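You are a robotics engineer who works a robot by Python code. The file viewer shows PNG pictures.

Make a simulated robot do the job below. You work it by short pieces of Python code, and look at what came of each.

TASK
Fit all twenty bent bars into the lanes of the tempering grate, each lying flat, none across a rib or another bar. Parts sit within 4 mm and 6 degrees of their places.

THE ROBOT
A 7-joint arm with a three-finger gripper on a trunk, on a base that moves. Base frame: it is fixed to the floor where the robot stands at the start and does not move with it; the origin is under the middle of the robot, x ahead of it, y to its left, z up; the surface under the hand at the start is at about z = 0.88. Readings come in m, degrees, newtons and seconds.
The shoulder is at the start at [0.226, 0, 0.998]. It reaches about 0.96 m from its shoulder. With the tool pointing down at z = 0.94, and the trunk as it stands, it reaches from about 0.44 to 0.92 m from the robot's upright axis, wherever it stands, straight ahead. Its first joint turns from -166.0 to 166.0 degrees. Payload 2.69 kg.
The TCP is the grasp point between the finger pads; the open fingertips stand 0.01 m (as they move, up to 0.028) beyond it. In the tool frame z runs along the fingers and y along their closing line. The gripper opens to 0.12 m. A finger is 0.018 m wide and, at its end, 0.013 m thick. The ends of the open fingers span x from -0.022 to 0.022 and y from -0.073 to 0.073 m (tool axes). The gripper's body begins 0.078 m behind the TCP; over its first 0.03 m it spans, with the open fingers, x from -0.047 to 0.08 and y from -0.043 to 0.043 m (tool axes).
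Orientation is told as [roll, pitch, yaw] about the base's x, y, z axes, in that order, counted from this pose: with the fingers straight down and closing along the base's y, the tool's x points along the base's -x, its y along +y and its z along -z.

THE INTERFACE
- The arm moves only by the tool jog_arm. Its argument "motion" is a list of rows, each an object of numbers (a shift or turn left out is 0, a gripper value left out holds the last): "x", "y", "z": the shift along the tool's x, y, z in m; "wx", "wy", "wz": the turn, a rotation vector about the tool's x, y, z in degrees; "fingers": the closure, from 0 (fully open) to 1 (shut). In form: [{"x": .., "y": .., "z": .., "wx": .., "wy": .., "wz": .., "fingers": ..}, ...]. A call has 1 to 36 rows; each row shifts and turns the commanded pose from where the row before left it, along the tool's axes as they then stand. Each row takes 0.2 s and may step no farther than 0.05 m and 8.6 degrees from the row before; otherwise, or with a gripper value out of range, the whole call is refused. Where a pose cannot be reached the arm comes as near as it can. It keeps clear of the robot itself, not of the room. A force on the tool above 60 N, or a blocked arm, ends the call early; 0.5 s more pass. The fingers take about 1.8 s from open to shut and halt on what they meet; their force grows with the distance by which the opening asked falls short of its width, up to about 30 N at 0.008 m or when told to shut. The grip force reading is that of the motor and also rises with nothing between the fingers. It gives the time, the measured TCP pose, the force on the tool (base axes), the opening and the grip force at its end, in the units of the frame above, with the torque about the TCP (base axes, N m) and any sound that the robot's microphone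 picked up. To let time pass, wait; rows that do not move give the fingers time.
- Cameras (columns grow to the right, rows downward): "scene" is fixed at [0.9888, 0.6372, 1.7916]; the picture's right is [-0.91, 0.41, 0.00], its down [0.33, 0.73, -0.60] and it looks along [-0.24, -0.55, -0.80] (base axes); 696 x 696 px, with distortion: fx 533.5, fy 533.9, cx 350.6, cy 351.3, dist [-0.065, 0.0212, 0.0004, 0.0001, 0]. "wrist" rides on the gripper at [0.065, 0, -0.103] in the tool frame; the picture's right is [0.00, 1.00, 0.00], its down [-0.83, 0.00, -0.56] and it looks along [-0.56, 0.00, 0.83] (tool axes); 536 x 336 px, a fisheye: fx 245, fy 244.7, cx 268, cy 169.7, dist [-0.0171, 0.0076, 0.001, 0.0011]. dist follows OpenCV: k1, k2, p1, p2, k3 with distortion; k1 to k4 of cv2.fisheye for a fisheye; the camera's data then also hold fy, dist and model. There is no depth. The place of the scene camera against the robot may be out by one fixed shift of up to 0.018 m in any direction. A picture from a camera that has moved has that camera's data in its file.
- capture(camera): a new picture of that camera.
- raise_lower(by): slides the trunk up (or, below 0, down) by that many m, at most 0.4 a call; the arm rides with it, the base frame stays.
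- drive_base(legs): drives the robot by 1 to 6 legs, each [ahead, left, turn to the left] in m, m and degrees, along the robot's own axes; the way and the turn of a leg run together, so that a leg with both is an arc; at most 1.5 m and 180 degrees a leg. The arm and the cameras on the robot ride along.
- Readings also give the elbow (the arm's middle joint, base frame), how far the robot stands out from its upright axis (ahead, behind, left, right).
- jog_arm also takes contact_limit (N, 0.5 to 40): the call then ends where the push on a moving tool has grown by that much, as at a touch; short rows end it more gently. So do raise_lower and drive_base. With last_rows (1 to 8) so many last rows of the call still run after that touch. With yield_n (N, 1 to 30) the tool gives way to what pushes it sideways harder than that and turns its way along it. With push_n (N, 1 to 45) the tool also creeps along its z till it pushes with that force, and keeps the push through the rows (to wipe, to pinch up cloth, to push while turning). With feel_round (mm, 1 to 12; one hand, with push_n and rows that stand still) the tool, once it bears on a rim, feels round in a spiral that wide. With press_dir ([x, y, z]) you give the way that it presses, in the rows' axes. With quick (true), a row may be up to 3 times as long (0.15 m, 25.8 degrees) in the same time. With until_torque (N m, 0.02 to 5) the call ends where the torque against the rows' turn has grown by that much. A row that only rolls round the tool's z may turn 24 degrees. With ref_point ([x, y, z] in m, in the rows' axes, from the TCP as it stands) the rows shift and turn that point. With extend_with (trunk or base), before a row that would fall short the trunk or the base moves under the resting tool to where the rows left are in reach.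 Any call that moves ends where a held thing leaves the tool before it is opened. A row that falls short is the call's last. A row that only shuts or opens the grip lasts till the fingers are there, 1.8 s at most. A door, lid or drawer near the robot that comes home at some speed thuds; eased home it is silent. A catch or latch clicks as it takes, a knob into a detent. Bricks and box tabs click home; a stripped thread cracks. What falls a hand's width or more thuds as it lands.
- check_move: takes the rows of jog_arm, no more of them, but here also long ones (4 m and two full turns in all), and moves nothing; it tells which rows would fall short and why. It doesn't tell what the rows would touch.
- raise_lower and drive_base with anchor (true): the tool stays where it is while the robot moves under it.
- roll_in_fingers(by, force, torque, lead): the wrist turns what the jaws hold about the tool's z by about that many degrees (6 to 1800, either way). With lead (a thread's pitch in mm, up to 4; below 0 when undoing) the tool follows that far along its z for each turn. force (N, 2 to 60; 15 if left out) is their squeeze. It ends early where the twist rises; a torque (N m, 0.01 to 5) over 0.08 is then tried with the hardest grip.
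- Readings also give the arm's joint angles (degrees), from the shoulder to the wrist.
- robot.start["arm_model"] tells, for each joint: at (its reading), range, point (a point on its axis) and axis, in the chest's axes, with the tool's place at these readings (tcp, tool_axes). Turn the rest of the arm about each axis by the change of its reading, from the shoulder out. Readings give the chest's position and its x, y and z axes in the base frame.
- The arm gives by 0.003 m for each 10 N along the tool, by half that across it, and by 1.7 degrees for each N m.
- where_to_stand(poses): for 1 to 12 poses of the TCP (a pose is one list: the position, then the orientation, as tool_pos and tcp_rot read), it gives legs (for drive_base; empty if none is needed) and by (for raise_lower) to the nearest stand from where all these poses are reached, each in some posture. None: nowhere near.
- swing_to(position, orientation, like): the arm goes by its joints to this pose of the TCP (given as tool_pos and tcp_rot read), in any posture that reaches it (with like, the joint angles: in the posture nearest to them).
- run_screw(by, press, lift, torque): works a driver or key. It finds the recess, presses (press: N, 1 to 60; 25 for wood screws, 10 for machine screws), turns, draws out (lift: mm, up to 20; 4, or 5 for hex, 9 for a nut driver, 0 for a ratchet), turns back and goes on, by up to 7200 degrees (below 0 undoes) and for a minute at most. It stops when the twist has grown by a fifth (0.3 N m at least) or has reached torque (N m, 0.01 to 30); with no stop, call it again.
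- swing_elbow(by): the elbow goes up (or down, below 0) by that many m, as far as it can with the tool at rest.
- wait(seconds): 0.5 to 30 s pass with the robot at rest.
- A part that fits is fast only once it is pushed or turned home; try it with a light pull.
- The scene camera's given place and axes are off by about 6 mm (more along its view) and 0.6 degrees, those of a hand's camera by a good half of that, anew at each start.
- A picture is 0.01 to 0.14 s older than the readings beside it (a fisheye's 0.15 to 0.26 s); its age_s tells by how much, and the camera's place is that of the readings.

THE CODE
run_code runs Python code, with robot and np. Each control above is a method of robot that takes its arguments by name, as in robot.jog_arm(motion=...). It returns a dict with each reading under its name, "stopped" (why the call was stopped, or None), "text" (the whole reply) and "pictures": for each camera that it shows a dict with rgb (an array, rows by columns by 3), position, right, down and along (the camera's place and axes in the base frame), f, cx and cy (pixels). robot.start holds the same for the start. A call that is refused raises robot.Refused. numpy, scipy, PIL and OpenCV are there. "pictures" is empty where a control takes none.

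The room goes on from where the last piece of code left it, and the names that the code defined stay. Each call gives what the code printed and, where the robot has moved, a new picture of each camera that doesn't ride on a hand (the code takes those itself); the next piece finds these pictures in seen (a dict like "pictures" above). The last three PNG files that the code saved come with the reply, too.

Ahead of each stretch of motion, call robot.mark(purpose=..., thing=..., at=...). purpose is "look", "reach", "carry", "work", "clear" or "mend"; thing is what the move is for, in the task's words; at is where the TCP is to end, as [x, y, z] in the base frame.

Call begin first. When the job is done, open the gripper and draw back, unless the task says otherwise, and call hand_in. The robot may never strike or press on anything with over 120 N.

Request:
begin()

```text
The code runs in /workdir/runs/start0.
time_s: 0.0
tool_pos: [0.5673, -0.0761, 1.095]
tcp_rot: [0.0, 0.0, 0.0]
force: [-1.1, -0.4, 0.6]
torque: [0.04, -0.03, 0.0]
opening: 0.12
gripper_force: 0.1
joint angles: [-48.5, 112.9, 51.9, 107.4, 53.2, 115.2, 104.6]
elbow: [0.4624, 0.2218, 1.159]
trunk travel left (down, up): [-0.575, 0.038]
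robot x, y, heading: [-0.0032, 0.0019, -0.1]
stands out: [0.615, 0.306, 0.306, 0.306]
chest position: [0.1259, 0.0016, 0.998]
chest axes: [[1.0, 0.0, 0.0], [0.0, 1.0, 0.0], [0.0, 0.0, 1.0]]
at 0 s; pictures: scene
```

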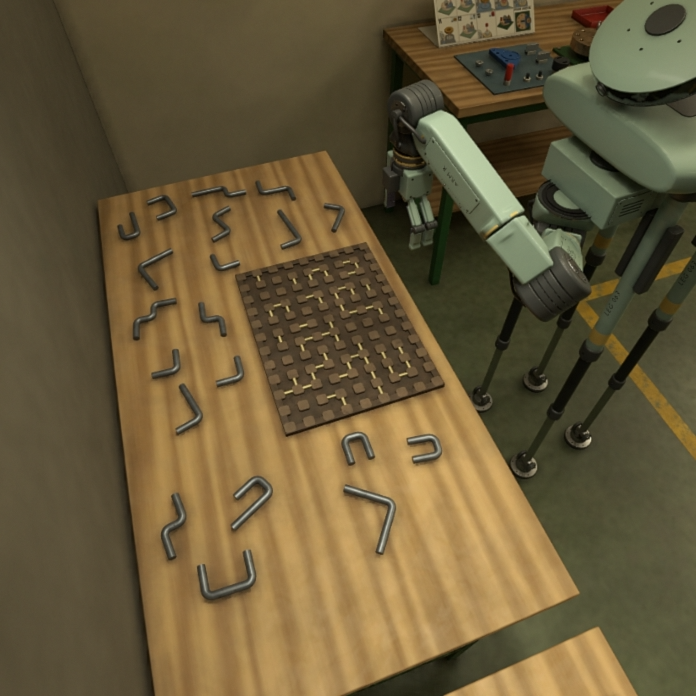

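```python
import cv2, os
from PIL import Image
print({k:v for k,v in robot.start.items() if k not in('pictures',)})
p=robot.start['pictures']['scene']
print({k:v for k,v in p.items() if k!='rgb'})
im=p['rgb']
Image.fromarray(im).save('scene0.png')
Image.fromarray(cv2.resize(im[220:450,220:460],None,fx=5,fy=5,interpolation=cv2.INTER_CUBIC)).save('g.png')
w=robot.capture(camera='wrist')
print(w['text'])
p=w['pictures']['wrist']
print({k:v for k,v in p.items() if k!='rgb'})
Image.fromarray(cv2.resize(p['rgb'],None,fx=2,fy=2,interpolation=cv2.INTER_CUBIC)).save('w.png')
print(os.getcwd())
```

```text
{'stopped': None, 'text': 'time_s: 0.0\ntool_pos: [0.5673, -0.0761, 1.095]\ntcp_rot: [0.0, 0.0, 0.0]\nforce: [-1.1, -0.4, 0.6]\ntorque: [0.04, -0.03, 0.0]\nopening: 0.12\ngripper_force: 0.1\njoint angles: [-48.5, 112.9, 51.9, 107.4, 53.2, 115.2, 104.6]\nelbow: [0.4624, 0.2218, 1.159]\ntrunk travel left (down, up): [-0.575, 0.038]\nrobot x, y, heading: [-0.0032, 0.0019, -0.1]\nstands out: [0.615, 0.306, 0.306, 0.306]\nchest position: [0.1259, 0.0016, 0.998]\nchest axes: [[1.0, 0.0, 0.0], [0.0, 1.0, 0.0], [0.0, 0.0, 1.0]]', 'time_s': 0.0, 'tool_pos': [0.5673, -0.0761, 1.095], 'tcp_rot': [0.0, 0.0, 0.0], 'force': [-1.1, -0.4, 0.6], 'torque': [0.04, -0.03, 0.0], 'opening': 0.12, 'gripper_force': 0.1, 'joint angles': [-48.5, 112.9, 51.9, 107.4, 53.2, 115.2, 104.6], 'elbow': [0.4624, 0.2218, 1.159], 'trunk travel left (down, up)': [-0.575, 0.038], 'robot x, y, heading': [-0.0032, 0.0019, -0.1], 'stands out': [0.615, 0.306, 0.306, 0.306], 'chest position': [0.1259, 0.0016, 0.998], 'chest axes': [[1.0, 0.0, 0.0], [0.0, 1.0, 0.0], [0.0, 0.0, 1.0]], 'arm_model': {'at': [-48.46, 112.93, 51.91, 107.42, 53.22, 115.16, 104.56], 'range': [[-164.0, 164.0], [-66.0, 124.0], [-147.0, 147.0], [2.0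, 147.0], [-164.0, 164.0], [-115.0, 115.0], [-172.0, 172.0]], 'point': [[0.1, 0.0, 0.1], [0.1, 0.0, 0.0], [0.166, 0.0744, 0.0421], [0.335, 0.2234, 0.1603], [0.3863, 0.1383, 0.2285], [0.4419, -0.0762, 0.3326], [0.4419, -0.0762, 0.2626]], 'axis': [[0.0, 0.0, -1.0], [0.7485, -0.6632, 0.0], [0.6107, 0.6893, 0.3897], [0.6651, -0.1796, -0.7248], [0.2271, -0.876, 0.4254], [0.968, 0.2509, 0.0], [0.0001, -0.0003, -1.0]], 'slides': [False, False, False, False, False, False, False], 'tcp': [0.4419, -0.0763, 0.0972], 'tool_axes': [[-1.0, 0.0005, -0.0001], [0.0005, 1.0, -0.0003], [0.0001, -0.0003, -1.0]]}}
{'position': array([0.9888, 0.6372, 1.7916]), 'right': array([-0.9136,  0.4065,  0.    ]), 'down': array([ 0.3257,  0.732 , -0.5984]), 'along': array([-0.2433, -0.5467, -0.8012]), 'f': 533.5, 'cx': 350.6, 'cy': 351.3, 'fy': 533.9, 'dist': array([-0.065 ,  0.0212,  0.0004,  0.0001,  0.    ]), 'model': 'radial', 'age_s': 0.046}
taken
{'position': array([ 0.5024, -0.0762,  1.1976]), 'right': array([-3.2e-03,  1.0e+00,  1.0e-04]), 'down': array([0.8309, 0.0027, 0.5564]), 'along': array([ 0.5564,  0.0019, -0.8309]), 'f': 245.0, 'cx': 268.0, 'cy': 169.7, 'fy': 244.7, 'dist': array([-0.0171,  0.0076,  0.001 ,  0.0011]), 'model': 'fisheye', 'age_s': 0.205}
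/workdir/runs/start0
at 0 s; pictures: scene0.png, g.png, w.png
```

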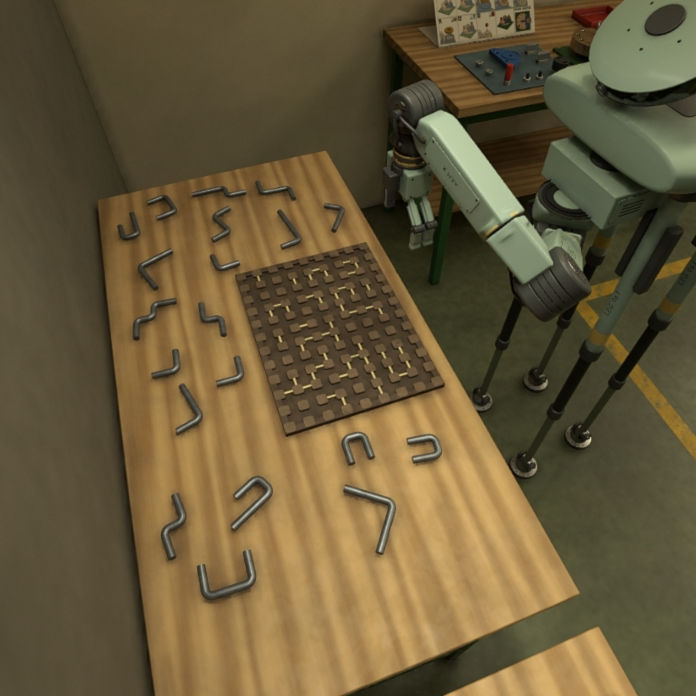

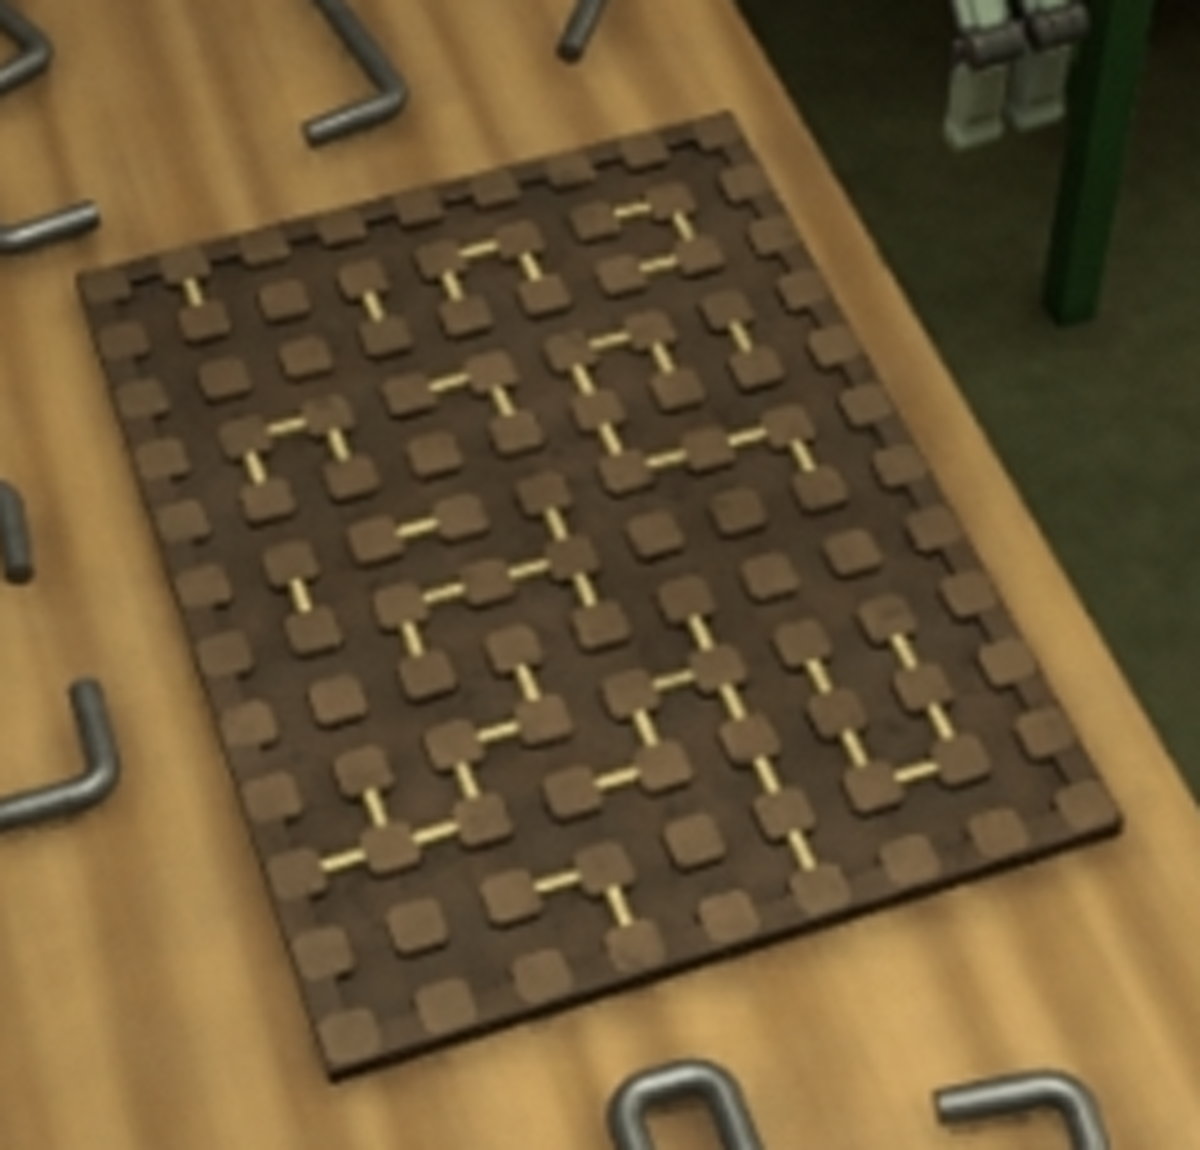

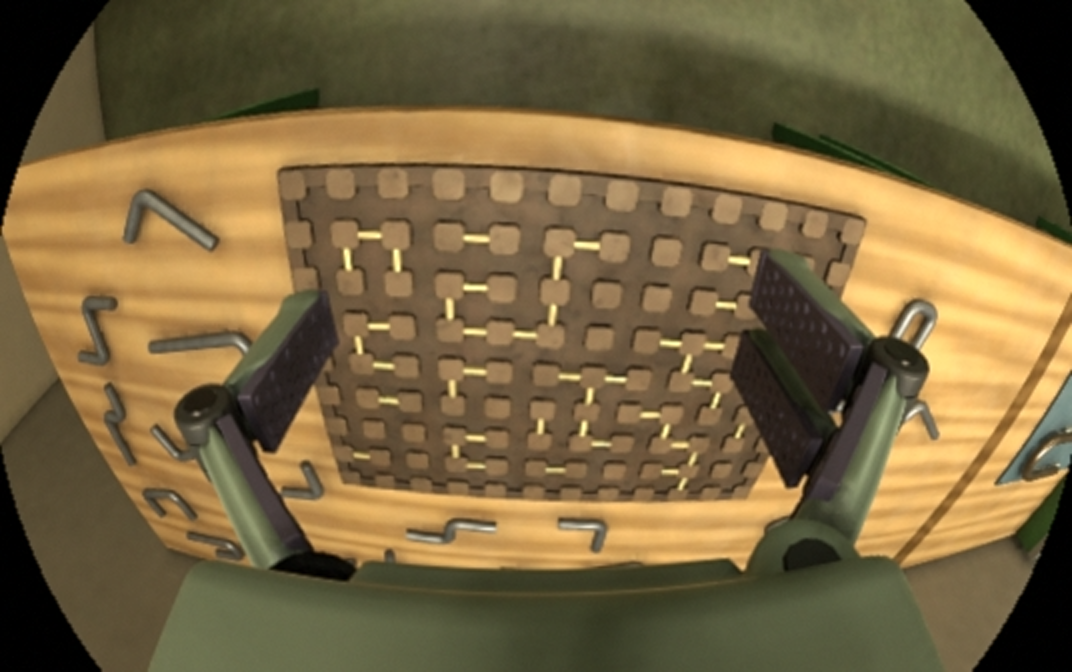

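```python
from scipy.spatial.transform import Rotation as Rot
from scipy.optimize import least_squares
def camR(p):
    R=np.array([p['right'],p['down'],p['along']],float)
    u,s,vt=np.linalg.svd(R); return u@vt
def proj(p,P):
    P=np.asarray(P,float); sh=P.shape[:-1]
    X=(P.reshape(-1,3)-p['position'])@camR(p).T
    d=p['dist']
    if p['model']=='fisheye':
        r=np.hypot(X[:,0],X[:,1])+1e-12; th=np.arctan2(r,X[:,2])
        td=th*(1+d[0]*th**2+d[1]*th**4+d[2]*th**6+d[3]*th**8)
        x=X[:,0]/r*td;y=X[:,1]/r*td
    else:
        a=X[:,0]/X[:,2];b=X[:,1]/X[:,2];r2=a*a+b*b
        k=1+d[0]*r2+d[1]*r2**2+d[4]*r2**3
        x=a*k+2*d[2]*a*b+d[3]*(r2+2*a*a);y=b*k+d[2]*(r2+2*b*b)+2*d[3]*a*b
    return np.stack([p['f']*x+p['cx'],p['fy']*y+p['cy']],-1).reshape(sh+(2,))
def ray(p,uv):
    uv=np.asarray(uv,float).reshape(-1,2)
    K=np.array([[p['f'],0,p['cx']],[0,p['fy'],p['cy']],[0,0,1]])
    d=np.array(p['dist'],float)
    if p['model']=='fisheye':
        x=(uv[:,0]-p['cx'])/p['f'];y=(uv[:,1]-p['cy'])/p['fy'];td=np.hypot(x,y)+1e-12;th=td.copy()
        for _ in range(20): th=td/(1+d[0]*th**2+d[1]*th**4+d[2]*th**6+d[3]*th**8)
        v=np.stack([np.sin(th)*x/td,np.sin(th)*y/td,np.cos(th)],-1)
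    else:
        n=cv2.undistortPoints(uv.reshape(-1,1,2),K,d).reshape(-1,2)
        v=np.c_[n,np.ones(len(n))]; v/=np.linalg.norm(v,axis=1)[:,None]
    return v@camR(p)
def onz(p,uv,z):
    v=ray(p,uv); t=(z-p['position'][2])/v[:,2]
    return p['position']+v*t[:,None]
def rect(p,x0,x1,y0,y1,z,res,rgb=None):
    # picture: right = +y, down = +x
    xs=np.arange(x0,x1,res);ys=np.arange(y0,y1,res)
    X,Y=np.meshgrid(xs,ys,indexing='ij')
    uv=proj(p,np.stack([X,Y,np.full_like(X,z)],-1)).astype(np.float32)
    return cv2.remap(p['rgb'] if rgb is None else rgb,uv[...,0],uv[...,1],cv2.INTER_CUBIC)
def save(im,n): Image.fromarray(np.clip(im,0,255).astype(np.uint8)).save(n)
S0=robot.start['pictures']['scene'];W0=p
# average several captures for less noise
def avgcap(cam,n=6):
    ps=[robot.capture(camera=cam)['pictures'][cam] for _ in range(n)]
    q=dict(ps[-1]); q['rgb']=np.mean([a['rgb'].astype(np.float32) for a in ps],0).astype(np.float32); 
    q['sd']=float(np.std(ps[0]['rgb'].astype(float)-ps[-1]['rgb']))
    return q
S0=avgcap('scene');W0=avgcap('wrist');print(S0['sd'],W0['sd'])
def grid(im,x0,y0,res,step=0.1):
    im=np.clip(im,0,255).astype(np.uint8).copy()
    for x in np.arange(np.ceil(x0/step)*step,x0+im.shape[0]*res,step):
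        r=int(round((x-x0)/res)); cv2.line(im,(0,r),(15,r),(255,255,255),1); cv2.putText(im,'%.2f'%x,(16,r+4),0,0.45,(255,255,255),1)
    for y in np.arange(np.ceil(y0/step)*step,y0+im.shape[1]*res,step):
        c=int(round((y-y0)/res)); cv2.line(im,(c,0),(c,15),(255,255,255),1); cv2.putText(im,'%.2f'%y,(c-18,28),0,0.45,(255,255,255),1)
    return im
save(grid(rect(S0,0.4,1.15,-0.65,0.65,0.885,0.001),0.4,-0.65,0.001),'rs.png')
save(grid(rect(W0,0.4,1.15,-0.65,0.65,0.885,0.001),0.4,-0.65,0.001),'rw.png')
```

```text
1.0814130580572432 1.4613529987075953
at 0 s; pictures: rs.png, rw.png
```

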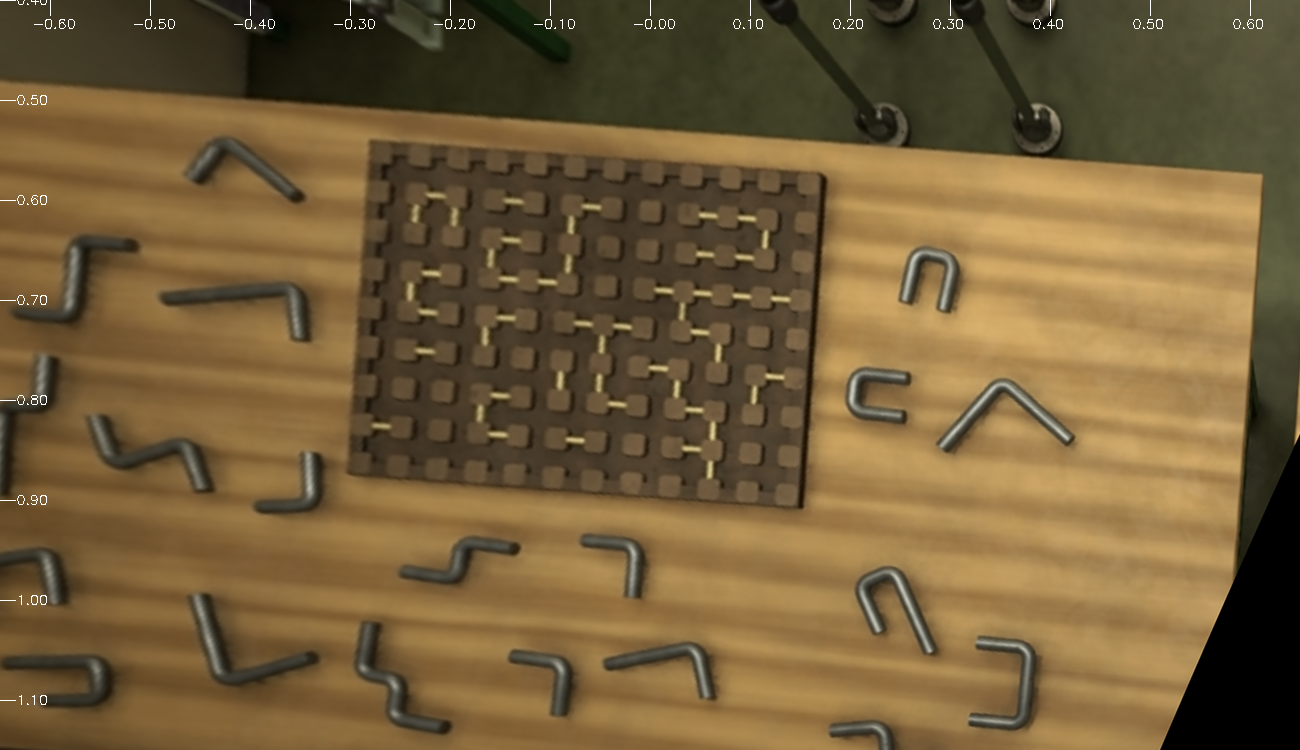

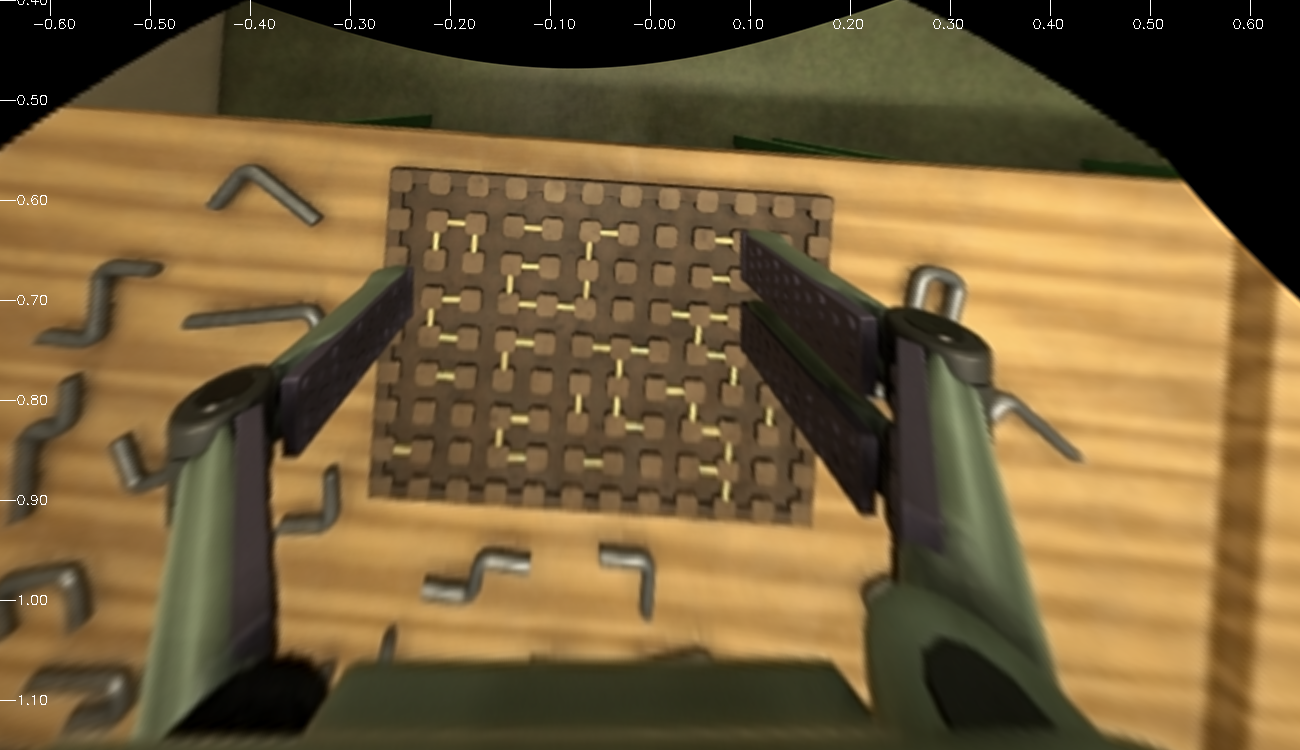

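```python
save(grid(rect(S0,0.45,1.3,-0.8,0.65,0.885,0.001),0.45,-0.8,0.001),'rs.png')
save(grid(rect(S0,0.52,0.93,-0.33,0.2,0.89,0.0004),0.52,-0.33,0.0004),'rs2.png')
save(grid(rect(W0,0.54,0.95,-0.31,0.22,0.89,0.0004),0.54,-0.31,0.0004),'rw2.png')
```

```text
at 0 s; pictures: rs.png, rs2.png, rw2.png
```

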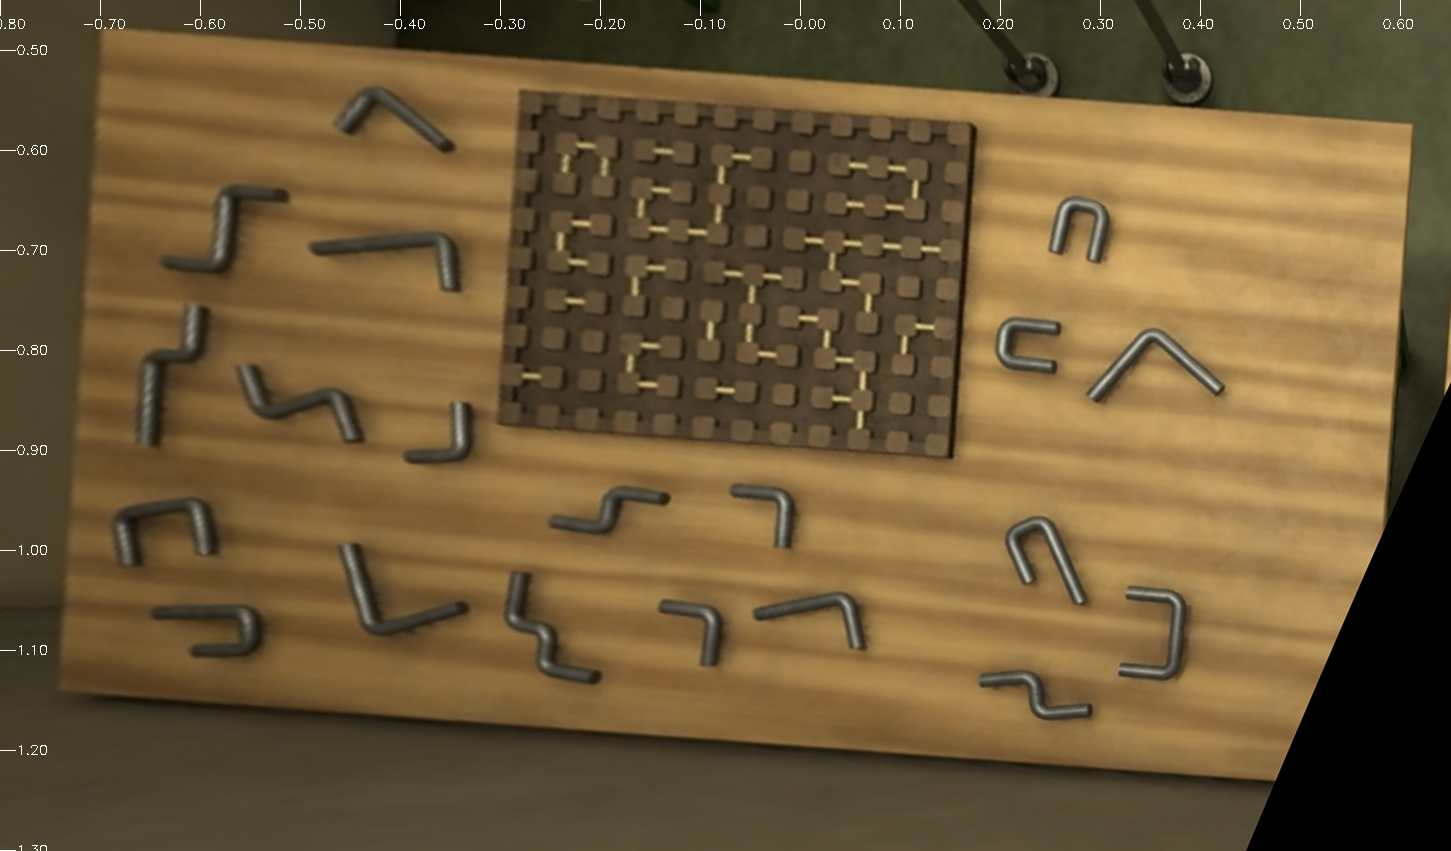

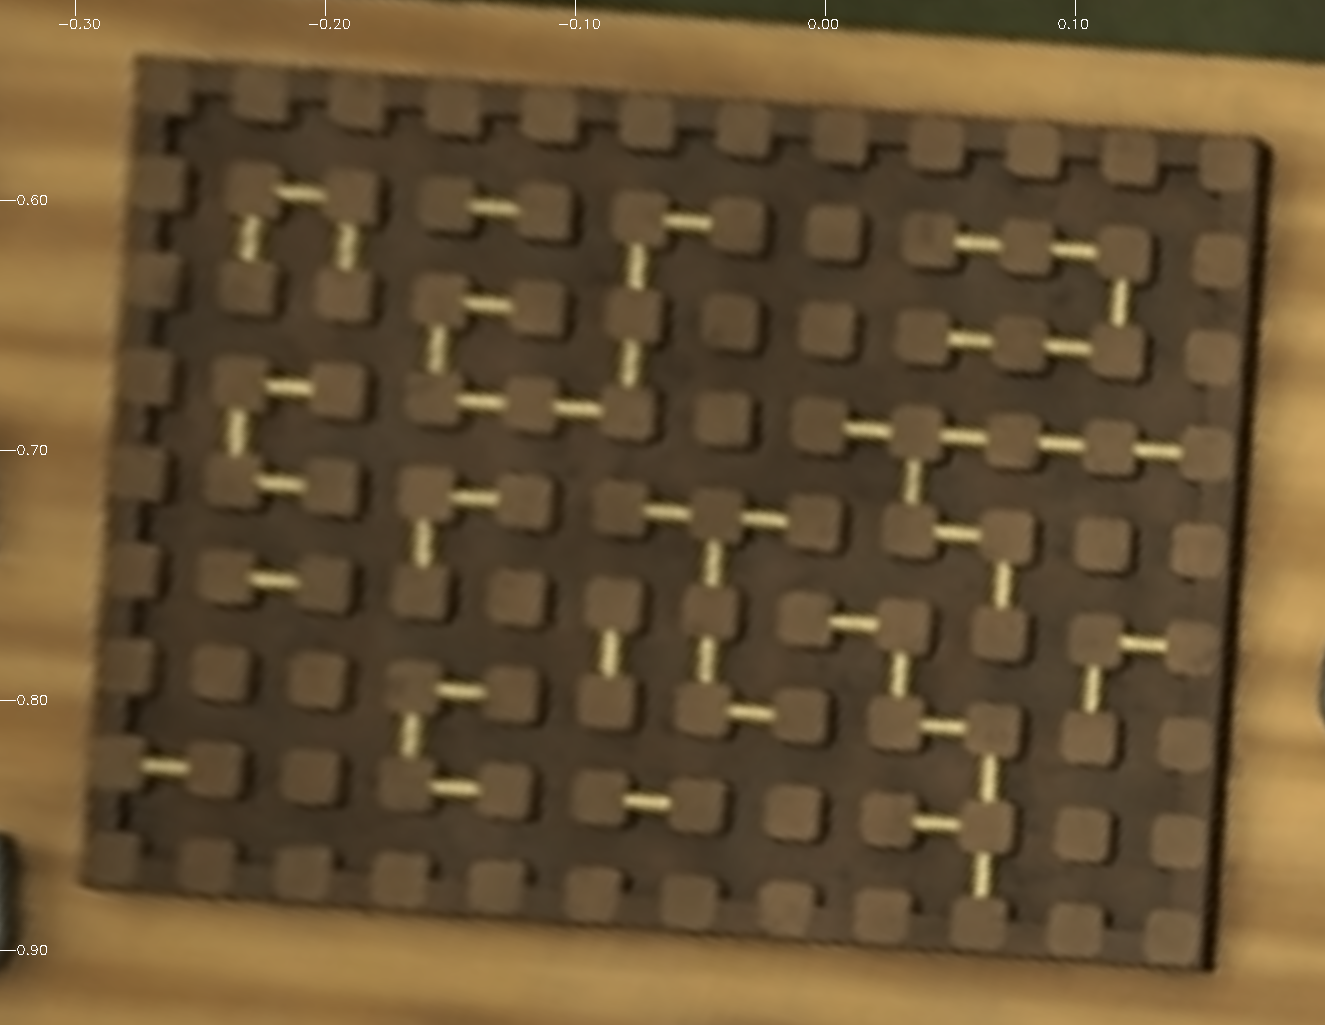

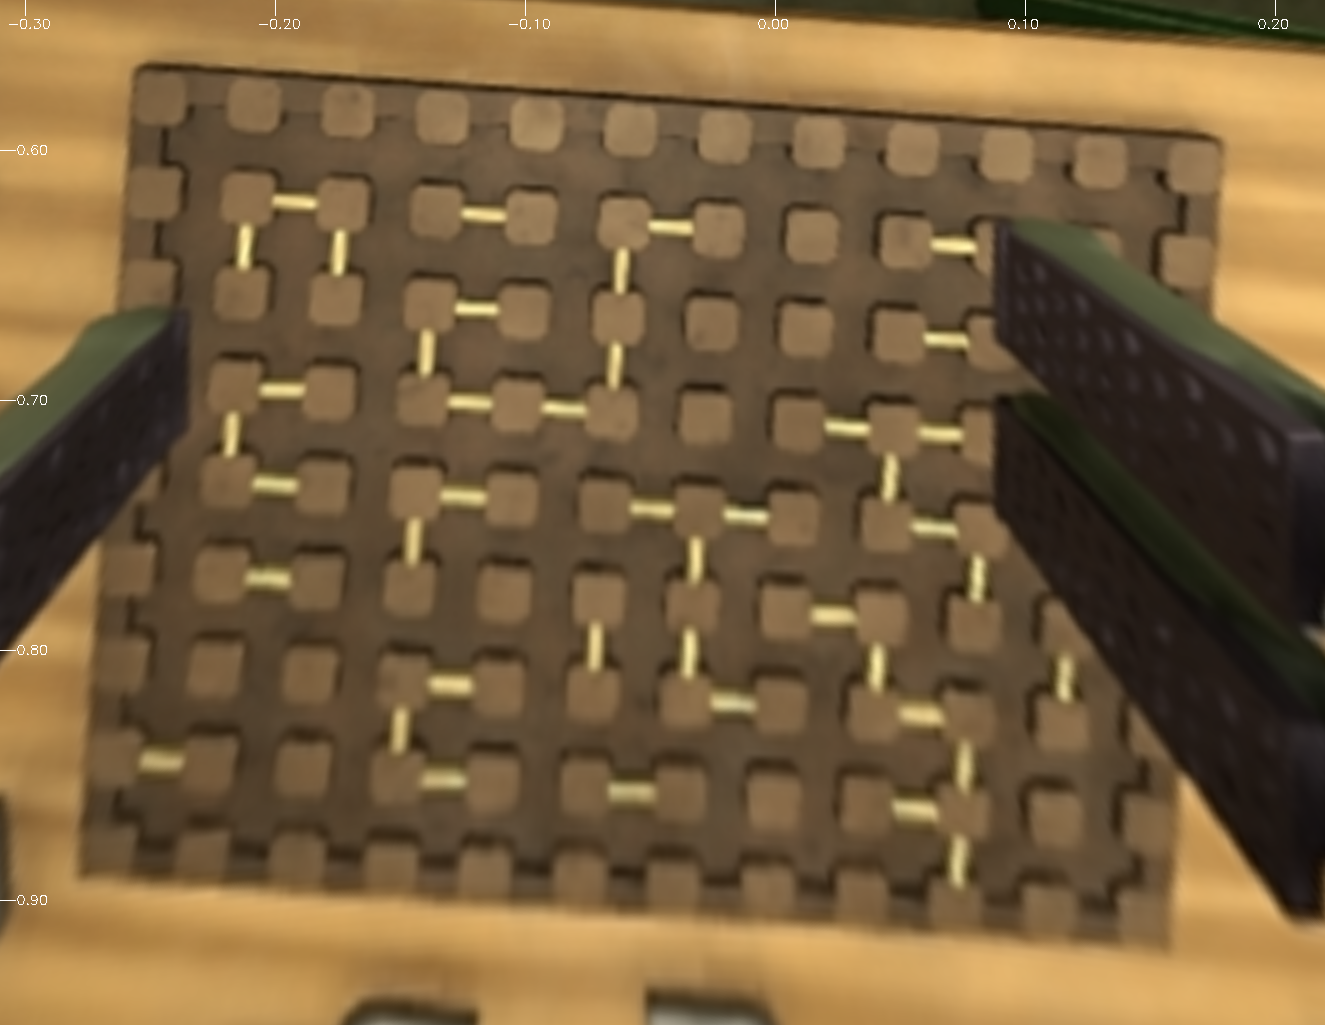

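```python
import itertools
Hr=[(1,1),(1,3),(1,5),(1,8),(1,9),(2,3),(2,8),(2,9),(3,1),(3,3),(3,4),(3,7),(3,8),(3,9),(3,10),(4,1),(4,3),(4,5),(4,6),(4,8),(5,1),(5,7),(5,10),(6,3),(6,6),(6,8),(7,0),(7,3),(7,5),(7,8)]
Vr=[(1,1),(1,2),(1,5),(1,10),(2,3),(2,5),(3,1),(3,8),(4,3),(4,6),(4,9),(5,5),(5,6),(5,8),(5,10),(6,3),(6,9),(7,9)]
# check by picture
RS=rect(S0,0.52,0.93,-0.33,0.2,0.89,0.0004)
Hm=cv2.getPerspectiveTransform(np.float32([[0,0],[11,0],[11,8],[0,8]]),np.float32([[163,88],[1227,163],[1172,937],[112,858]]))
def smp(j,i):
    q=Hm@[j,i,1];q=q[:2]/q[2];return RS[int(q[1])-6:int(q[1])+7,int(q[0])-6:int(q[0])+7,1].max()
print(sorted((i,j) for i in range(1,8) for j in range(11) if smp(j+.5,i)>130)==sorted(Hr), sorted((i,j) for i in range(8) for j in range(1,11) if smp(j,i+.5)>130)==sorted(Vr))
pix={1:[(343,127),(373,91),(450,148)],2:[(165,262),(222,267),(227,191),(285,196)],3:[(313,248),(446,239),(451,289)],
4:[(196,307),(193,356),(151,357),(147,443)],5:[(245,367),(264,415),(338,392),(354,439)],6:[(460,404),(460,456),(407,457)],
7:[(131,563),(121,515),(198,503),(207,553)],8:[(155,613),(251,611),(251,650),(193,651)],9:[(349,546),(374,632),(464,607)],
10:[(521,574),(514,623),(549,630),(545,670),(598,677)],11:[(553,521),(607,528),(613,493),(667,498)],12:[(733,490),(786,494),(782,547)],
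13:[(661,606),(714,612),(709,664)],14:[(757,615),(847,597),(858,648)],15:[(1030,581),(1008,535),(1044,519),(1081,602)],
16:[(1128,593),(1181,597),(1175,674),(1120,669)],17:[(981,681),(1034,677),(1037,715),(1091,710)],18:[(1056,252),(1064,200),(1103,206),(1095,261)],
19:[(1059,328),(1004,324),(1001,363),(1055,367)],20:[(1094,399),(1152,331),(1221,391)]}
bars={}
for k,v in pix.items():
    P=np.array([(0.45+r*.001,-0.8+c*.001) for c,r in v]); D=np.diff(P,axis=0);L=np.linalg.norm(D,axis=1)
    L2=L.copy();L2[0]-=.013;L2[-1]-=.013
    n=np.round(L2/.0385).astype(int)
    turns=[int(np.sign(D[i,0]*D[i+1,1]-D[i,1]*D[i+1,0])) for i in range(len(D)-1)]
    d=np.array([1,0]);cells=[np.array([0,0])];verts=[np.array([0,0])]
    for i,m in enumerate(n):
        for _ in range(m): cells.append(cells[-1]+d)
        verts.append(cells[-1])
        if i<len(turns): d=np.array([-d[1],d[0]])*turns[i]
    bars[k]=dict(P=P,n=list(n),turns=turns,cells=np.array(cells),verts=np.array(verts))
    print(k,[int(a) for a in n],turns,np.round(L2/.0385,2))
print(sum(len(b['cells']) for b in bars.values()))
def blocked(a,b):
    if a[0]!=b[0]: return (max(a[0],b[0]),a[1]) in Hr
    return (a[0],max(a[1],b[1])) in Vr
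R90=[np.linalg.matrix_power(np.array([[0,-1],[1,0]]),k) for k in range(4)]
def placements(cells,flip):
    out={}
    for f in ([1,-1] if flip else [1]):
      for r in range(4):
        c=(cells*[1,f])@R90[r].T
        for i in range(8):
            for j in range(11):
                q=c+[i,j]
                if q.min()<0 or q[:,0].max()>7 or q[:,1].max()>10: continue
                t=[tuple(int(z) for z in a) for a in q]
                if any(blocked(t[m],t[m+1]) for m in range(len(t)-1)): continue
                out.setdefault(min(tuple(t),tuple(t[::-1])),[]).append((f,r,i,j))
    return out
def solve(flip,limit=2000):
    types={}
    for k,b in bars.items():
        pl=placements(b['cells'],flip); types.setdefault(frozenset(pl),[]).append(k)
    T=list(types.items()); cnt=[len(v) for _,v in T]
    opts=[(ti,pth,sum(1<<(a*11+b) for a,b in pth)) for ti,(pl,_) in enumerate(T) for pth in pl]
    sols=[]
    def rec(mask,opts,cur):
        if len(sols)>=limit: return
        if mask==(1<<88)-1: sols.append(list(cur));return
        c=[0]*88
        for o in opts:
            for a,b in o[1]: c[a*11+b]+=1
        best=min((x for x in range(88) if not mask>>x&1),key=lambda x:c[x])
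        for o in opts:
            if o[2]>>best&1:
                cnt[o[0]]-=1;cur.append((T[o[0]][1],o[1]))
                rec(mask|o[2],[q for q in opts if not q[2]&o[2] and cnt[q[0]]>0],cur)
                cnt[o[0]]+=1;cur.pop()
    rec(0,opts,[])
    return sols
import time
t=time.time();sols=solve(False);print(len(sols),time.time()-t)
for s in sols[:3]:
    print(s)
```

```text
True True
1 [1, 2] [-1] [0.88 2.15]
2 [1, 2, 1] [1, -1] [1.15 1.98 1.17]
3 [3, 1] [-1] [3.12 0.97]
4 [1, 1, 2] [-1, 1] [0.94 1.09 1.9 ]
5 [1, 2, 1] [1, -1] [1.   2.01 0.95]
6 [1, 1] [-1] [1.01 1.04]
7 [1, 2, 1] [-1, -1] [0.94 2.02 0.98]
8 [2, 1, 1] [-1, -1] [2.16 1.01 1.17]
9 [2, 2] [1] [1.99 2.09]
10 [1, 1, 1, 1] [1, -1, 1] [0.95 0.93 1.04 1.05]
11 [1, 1, 1] [1, -1] [1.08 0.92 1.07]
12 [1, 1] [-1] [1.04 1.04]
13 [1, 1] [-1] [1.05 1.02]
14 [2, 1] [-1] [2.05 1.02]
15 [1, 1, 2] [-1, -1] [0.99 1.02 2.02]
16 [1, 2, 1] [-1, -1] [1.04 2.01 1.1 ]
17 [1, 1, 1] [-1, 1] [1.04 0.99 1.07]
18 [1, 1, 1] [-1, -1] [1.03 1.02 1.11]
19 [1, 1, 1] [1, 1] [1.09 1.02 1.07]
20 [2, 2] [-1] [1.98 2.04]
88
1 0.6741518974304199
[([15], ((1, 9), (1, 8), (1, 7), (2, 7), (2, 8))), ([7, 16], ((0, 9), (0, 10), (1, 10), (2, 10), (2, 9))), ([1], ((0, 8), (0, 7), (0, 6), (1, 6))), ([2, 5], ((0, 5), (0, 4), (1, 4), (2, 4), (2, 3))), ([18, 19], ((0, 3), (0, 2), (1, 2), (1, 3))), ([6, 12, 13], ((0, 1), (0, 0), (1, 0))), ([14], ((3, 8), (3, 9), (3, 10), (4, 10))), ([18, 19], ((4, 8), (5, 8), (5, 9), (4, 9))), ([8], ((5, 10), (6, 10), (7, 10), (7, 9), (6, 9))), ([6, 12, 13], ((2, 2), (3, 2), (3, 1))), ([17], ((1, 1), (2, 1), (2, 0), (3, 0))), ([4], ((6, 5), (6, 6), (7, 6), (7, 7), (7, 8))), ([10], ((4, 6), (5, 6), (5, 7), (6, 7), (6, 8))), ([3], ((6, 2), (7, 2), (7, 3), (7, 4), (7, 5))), ([9, 20], ((1, 5), (2, 5), (3, 5), (3,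 4), (3, 3))), ([11], ((2, 6), (3, 6), (3, 7), (4, 7))), ([7, 16], ((5, 3), (4, 3), (4, 4), (4, 5), (5, 5))), ([6, 12, 13], ((5, 4), (6, 4), (6, 3))), ([9, 20], ((4, 2), (4, 1), (4, 0), (5, 0), (6, 0))), ([2, 5], ((5, 2), (5, 1), (6, 1), (7, 1), (7, 0)))]
at 0 s; pictures: none, as the robot has not moved
```

```python
SOL=sols[0]
print(onz(S0,[(523,464),(578,436),(535,380),(482,400)],0.02).round(3))
save(cv2.resize(S0['rgb'][0:500,370:696],None,fx=2.6,fy=2.6,interpolation=cv2.INTER_CUBIC)*1.3,'rb.png')
save(cv2.resize(W0['rgb'],None,fx=3,fy=3,interpolation=cv2.INTER_CUBIC)*1.2,'w.png')
for P in ([1.15,0.22,0.91,0,0,0],[1.08,-0.58,0.91,0,0,0]):
    print(robot.where_to_stand(poses=[P])['text'])
print(robot.where_to_stand(poses=[[1.15,0.22,0.91,0,0,0],[0.62,-0.2,0.92,0,0,0],[1.08,0.36,0.91,0,0,0]]))
AM=robot.start['arm_model']
def fk(q):
    R=np.eye(3);t=np.zeros(3);pts=[];axs=[]
    for i in range(7):
        a=np.array(AM['axis'][i]);a/=np.linalg.norm(a);pt=np.array(AM['point'][i])
        pts.append(R@pt+t);axs.append(R@a)
        Ri=Rot.from_rotvec(a*np.radians(q[i]-AM['at'][i])).as_matrix()
        t=t+R@(pt-Ri@pt);R=R@Ri
    return R@np.array(AM['tcp'])+t,R@np.array(AM['tool_axes']).T,np.array(pts),np.array(axs)
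a=fk(np.zeros(7));print(a[0].round(3),a[1].round(2),a[2].round(3),a[3].round(2),sep='\n')
```

```text
[[ 0.089  0.145  0.02 ]
 [-0.167  0.136  0.02 ]
 [-0.167 -0.14   0.02 ]
 [ 0.079 -0.147  0.02 ]]
legs: [[0.375, 0.15, 0.0]]
by: 0.0
legs: [[0.375, -0.3, 0.0]]
by: 0.0
{'stopped': None, 'text': 'legs: [[0.375, 0.15, 0.0]]\nby: 0.0', 'legs': [[0.375, 0.15, 0.0]], 'by': 0.0, 'pictures': {}}
[ 0.1   -0.    -0.955]
[[-1. -0.  0.]
 [-0.  1. -0.]
 [-0. -0. -1.]]
[[ 0.1    0.     0.1  ]
 [ 0.1    0.     0.   ]
 [ 0.1   -0.    -0.108]
 [ 0.135 -0.    -0.36 ]
 [ 0.1   -0.    -0.475]
 [ 0.1   -0.    -0.72 ]
 [ 0.1   -0.    -0.79 ]]
[[ 0.  0. -1.]
 [-0. -1.  0.]
 [ 0.  0. -1.]
 [-0. -1.  0.]
 [ 0. -0. -1.]
 [ 0. -1.  0.]
 [ 0. -0. -1.]]
at 0 s; pictures: scene, rb.png, w.png
```

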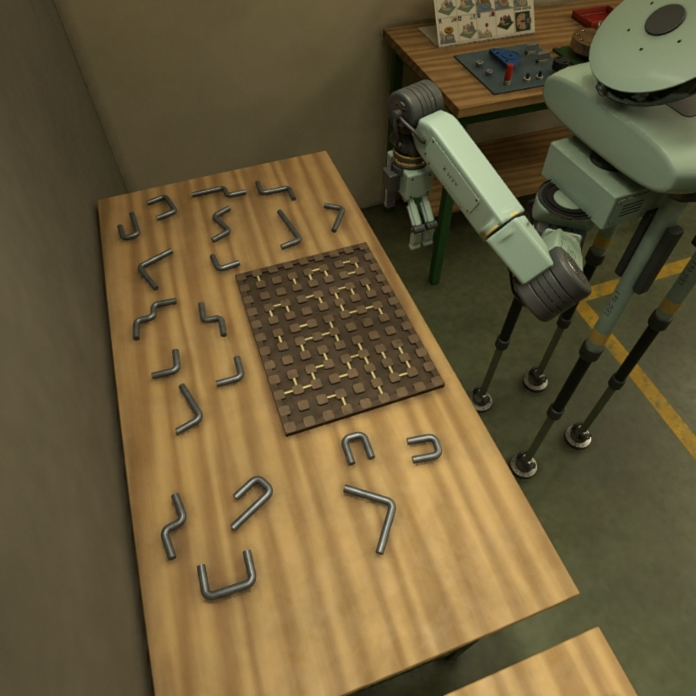

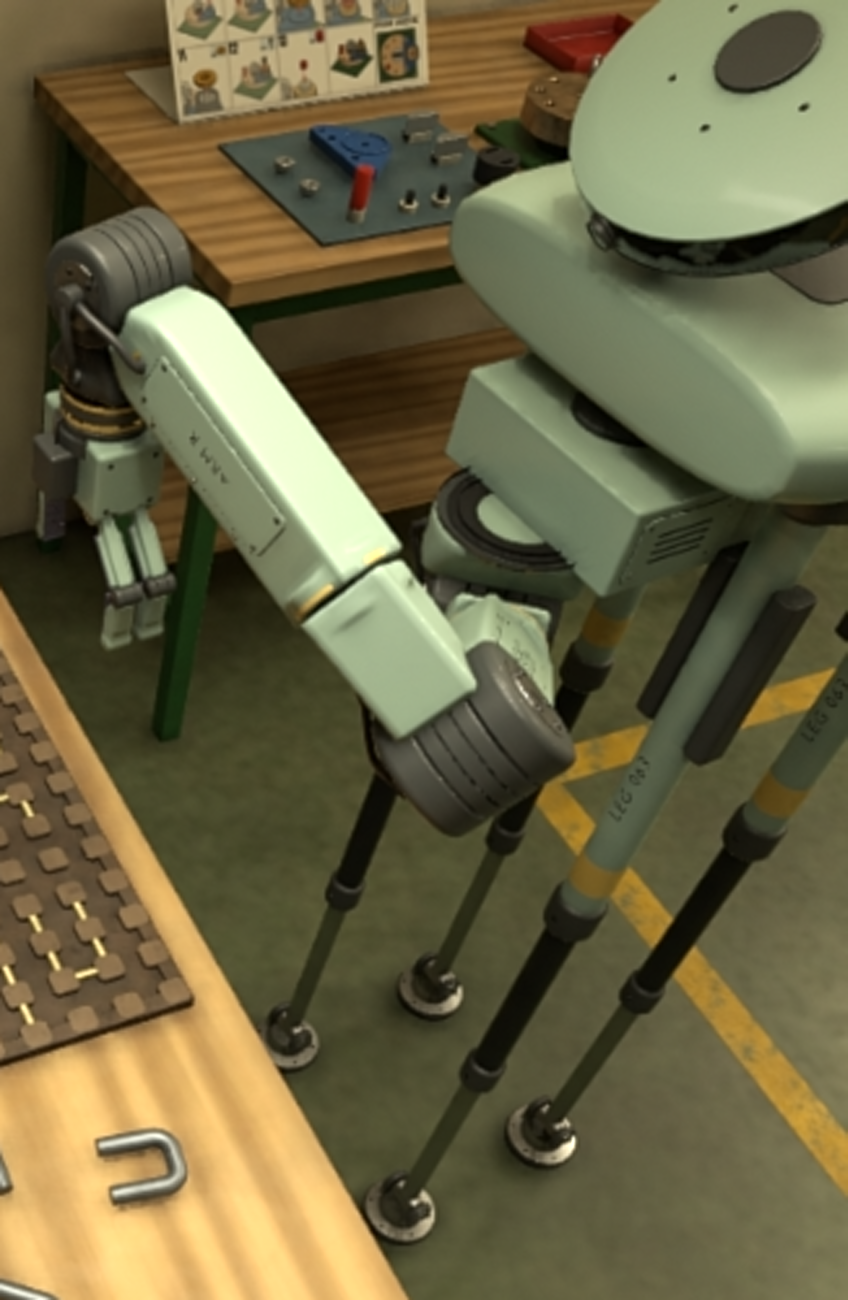

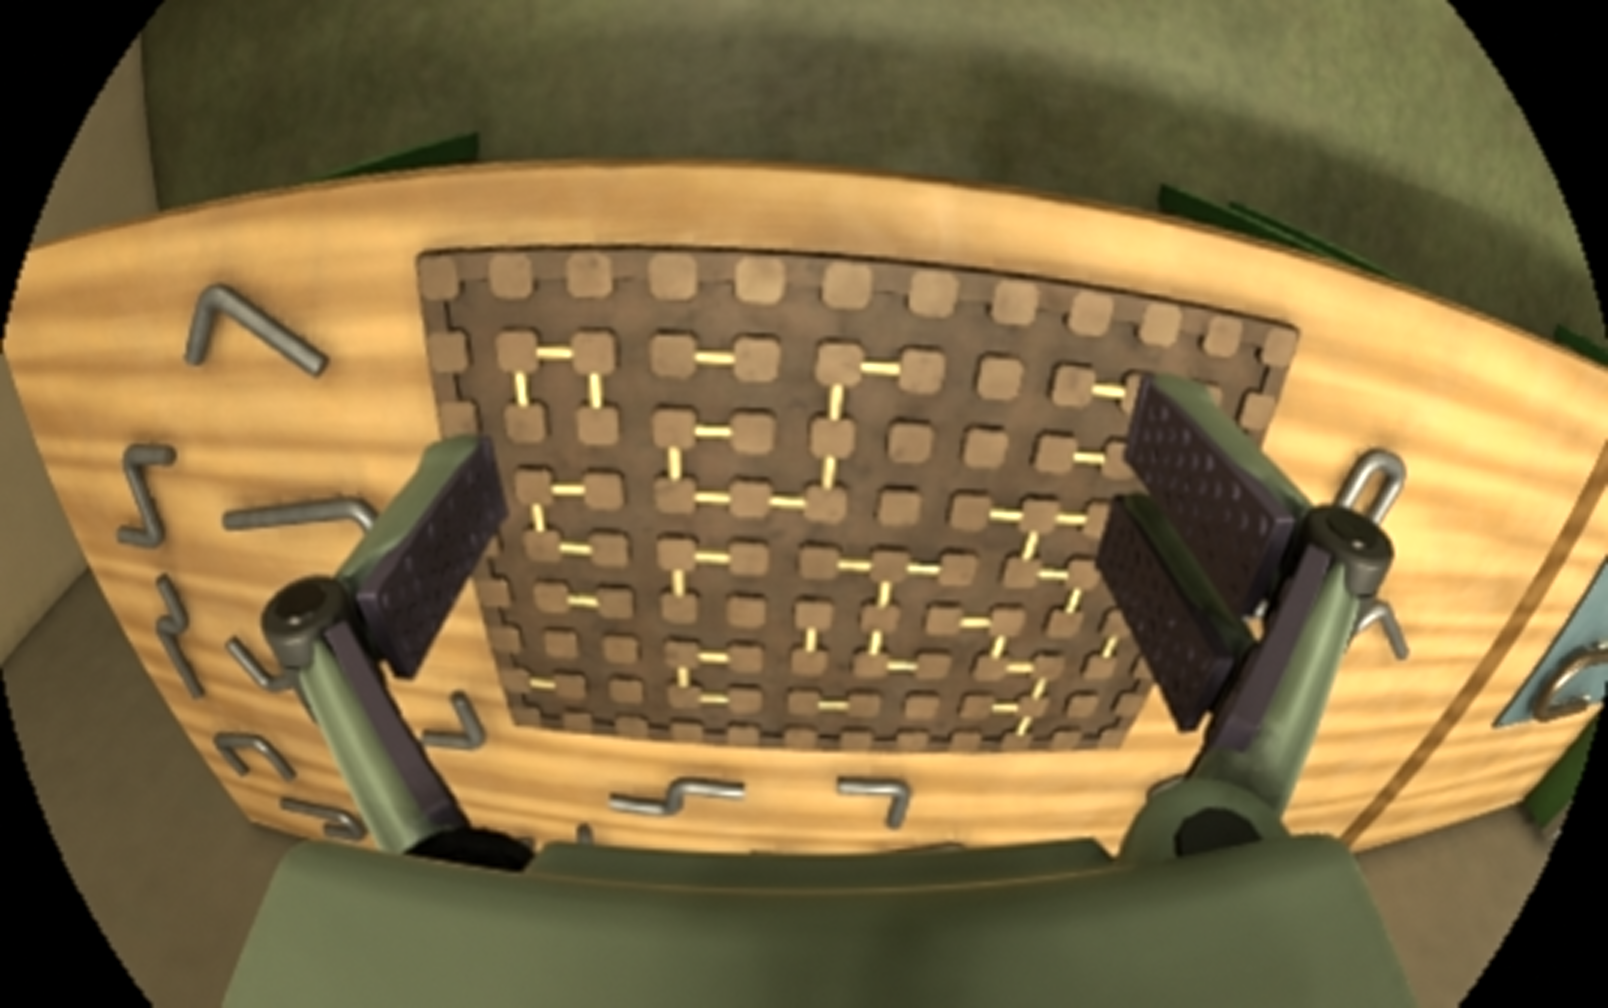

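```python
from scipy import ndimage as ndi
RIBS=np.array([(i,j+.5) for i,j in Hr]+[(i+.5,j) for i,j in Vr],float)
RDIR=np.array([(0,1)]*len(Hr)+[(1,0)]*len(Vr),float)
def rot2(a): return np.array([[np.cos(a),-np.sin(a)],[np.sin(a),np.cos(a)]])
def gpt(g,ij,dz=0):
    ij=np.asarray(ij,float); xy=np.array(g[:2])+g[4]*ij@rot2(g[3]).T
    return np.concatenate([xy,np.full(xy.shape[:-1]+(1,),g[2]+dz)],-1)
def adj(p,d):
    # d: shift (camera axes), rotvec (camera axes)
    q=dict(p);R=camR(p)
    q['position']=p['position']+R.T@d[:3]
    R2=Rot.from_rotvec(d[3:6]).as_matrix().T@R
    q['right'],q['down'],q['along']=R2
    return q
def findribs(p,g,res=0.0004,win=0.008,thr=45):
    # rectified patch round each rib: centroid of the bright yellow
    out=[]
    s=np.arange(-0.016,0.01601,res);t=np.arange(-win,win+1e-9,res)
    Sg,Tg=np.meshgrid(s,t,indexing='ij')
    rgb=p['rgb'].astype(np.float32); hh,ww=rgb.shape[:2]
    for k,(c,d) in enumerate(zip(RIBS,RDIR)):
        n=np.array([d[1],d[0]])
        ij=c+(Sg[...,None]*d+Tg[...,None]*n)/g[4]
        uv=proj(p,gpt(g,ij)).astype(np.float32)
        if uv[...,0].min()<1 or uv[...,1].min()<1 or uv[...,0].max()>ww-2 or uv[...,1].max()>hh-2: continue
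        pa=cv2.remap(rgb,uv[...,0],uv[...,1],cv2.INTER_CUBIC)
        v=pa[...,1];bg=np.percentile(v,65);mx=v.max()
        if mx-bg<thr: continue
        lv=bg+0.45*(mx-bg)
        lab,nl=ndi.label(v>lv);m=lab==lab.flat[np.argmax(v)]
        if m[0].any() or m[-1].any() or m[:,0].any() or m[:,-1].any(): continue
        col=pa[m].mean(0)
        if col[2]>0.8*col[1] or col[1]<0.8*col[0]: continue
        ln=np.sqrt(12*Sg[m].var());wd=np.sqrt(12*Tg[m].var())
        if not(0.0155<ln<0.0215 and wd<0.008): continue
        w=np.minimum(v[m]-lv,0.3*(mx-bg));sc=(Sg[m]*w).sum()/w.sum();tc=(Tg[m]*w).sum()/w.sum()
        out.append((k,proj(p,gpt(g,c+(sc*d+tc*n)/g[4])),ln,wd))
    return out
def ginit(a,b,x0,y0):
    A=np.array([x0+a[1]*.0004,y0+a[0]*.0004]);B=np.array([x0+b[1]*.0004,y0+b[0]*.0004])
    d=B-A;ph=np.arctan2(d[1],d[0])-np.arctan2(11,8)
    return np.array([A[0],A[1],0.89,ph,np.linalg.norm(d)/np.hypot(8,11)])
gs=ginit((163,88),(1172,937),0.52,-0.33);gw=ginit((160,100),(1143,920),0.54,-0.31);print(gs,gw)
oS=findribs(S0,gs);oW=findribs(W0,gw);print(len(oS),len(oW),np.median([o[2:] for o in oW],0))
def resid(x):
    g=x[:5];dS=x[5:11];dW=x[11:17]
    r=[(proj(adj(S0,dS),gpt(g,RIBS[[o[0] for o in oS]]))-[o[1] for o in oS]).ravel()/0.2,
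       (proj(adj(W0,dW),gpt(g,RIBS[[o[0] for o in oW]]))-[o[1] for o in oW]).ravel()/0.2,
       dS[:3]/0.011,dS[3:]/np.radians(0.45),dW[:3]/0.0025,dW[3:]/np.radians(0.25)]
    return np.concatenate(r)
r=least_squares(resid,np.r_[gw,np.zeros(12)],x_scale=0.001)
sd=np.sqrt(np.diag(np.linalg.inv(r.jac.T@r.jac)))
np.set_printoptions(precision=4,suppress=True,linewidth=160)
print(r.x,sd,sep='\n');print(np.std(r.fun[:2*len(oS)])*.2,np.std(r.fun[2*len(oS):-12])*.2)
G=r.x[:5].copy();dS=r.x[5:11].copy();dW=r.x[11:17].copy()
print(adj(S0,dS)['position']-S0['position'])
```

```text
[ 0.5552     -0.2648      0.89       -0.0706997   0.03878012] [ 0.58       -0.246       0.89       -0.06644209  0.03764631]
47 37 [0.01631928 0.0040053 ]
[ 0.5787 -0.2473  0.8869 -0.0692  0.0381 -0.0067  0.0152  0.0064 -0.0026 -0.0059 -0.0006 -0.0003 -0.     -0.0009  0.0014  0.002   0.002 ]
[0.0026 0.0033 0.0044 0.0037 0.0004 0.0044 0.0045 0.0103 0.0013 0.0025 0.0031 0.0025 0.0025 0.0024 0.0012 0.0023 0.0031]
0.1180637832041907 0.1965771051164571
[ 0.0095  0.0049 -0.0142]
at 0 s; pictures: none, as the robot has not moved
```

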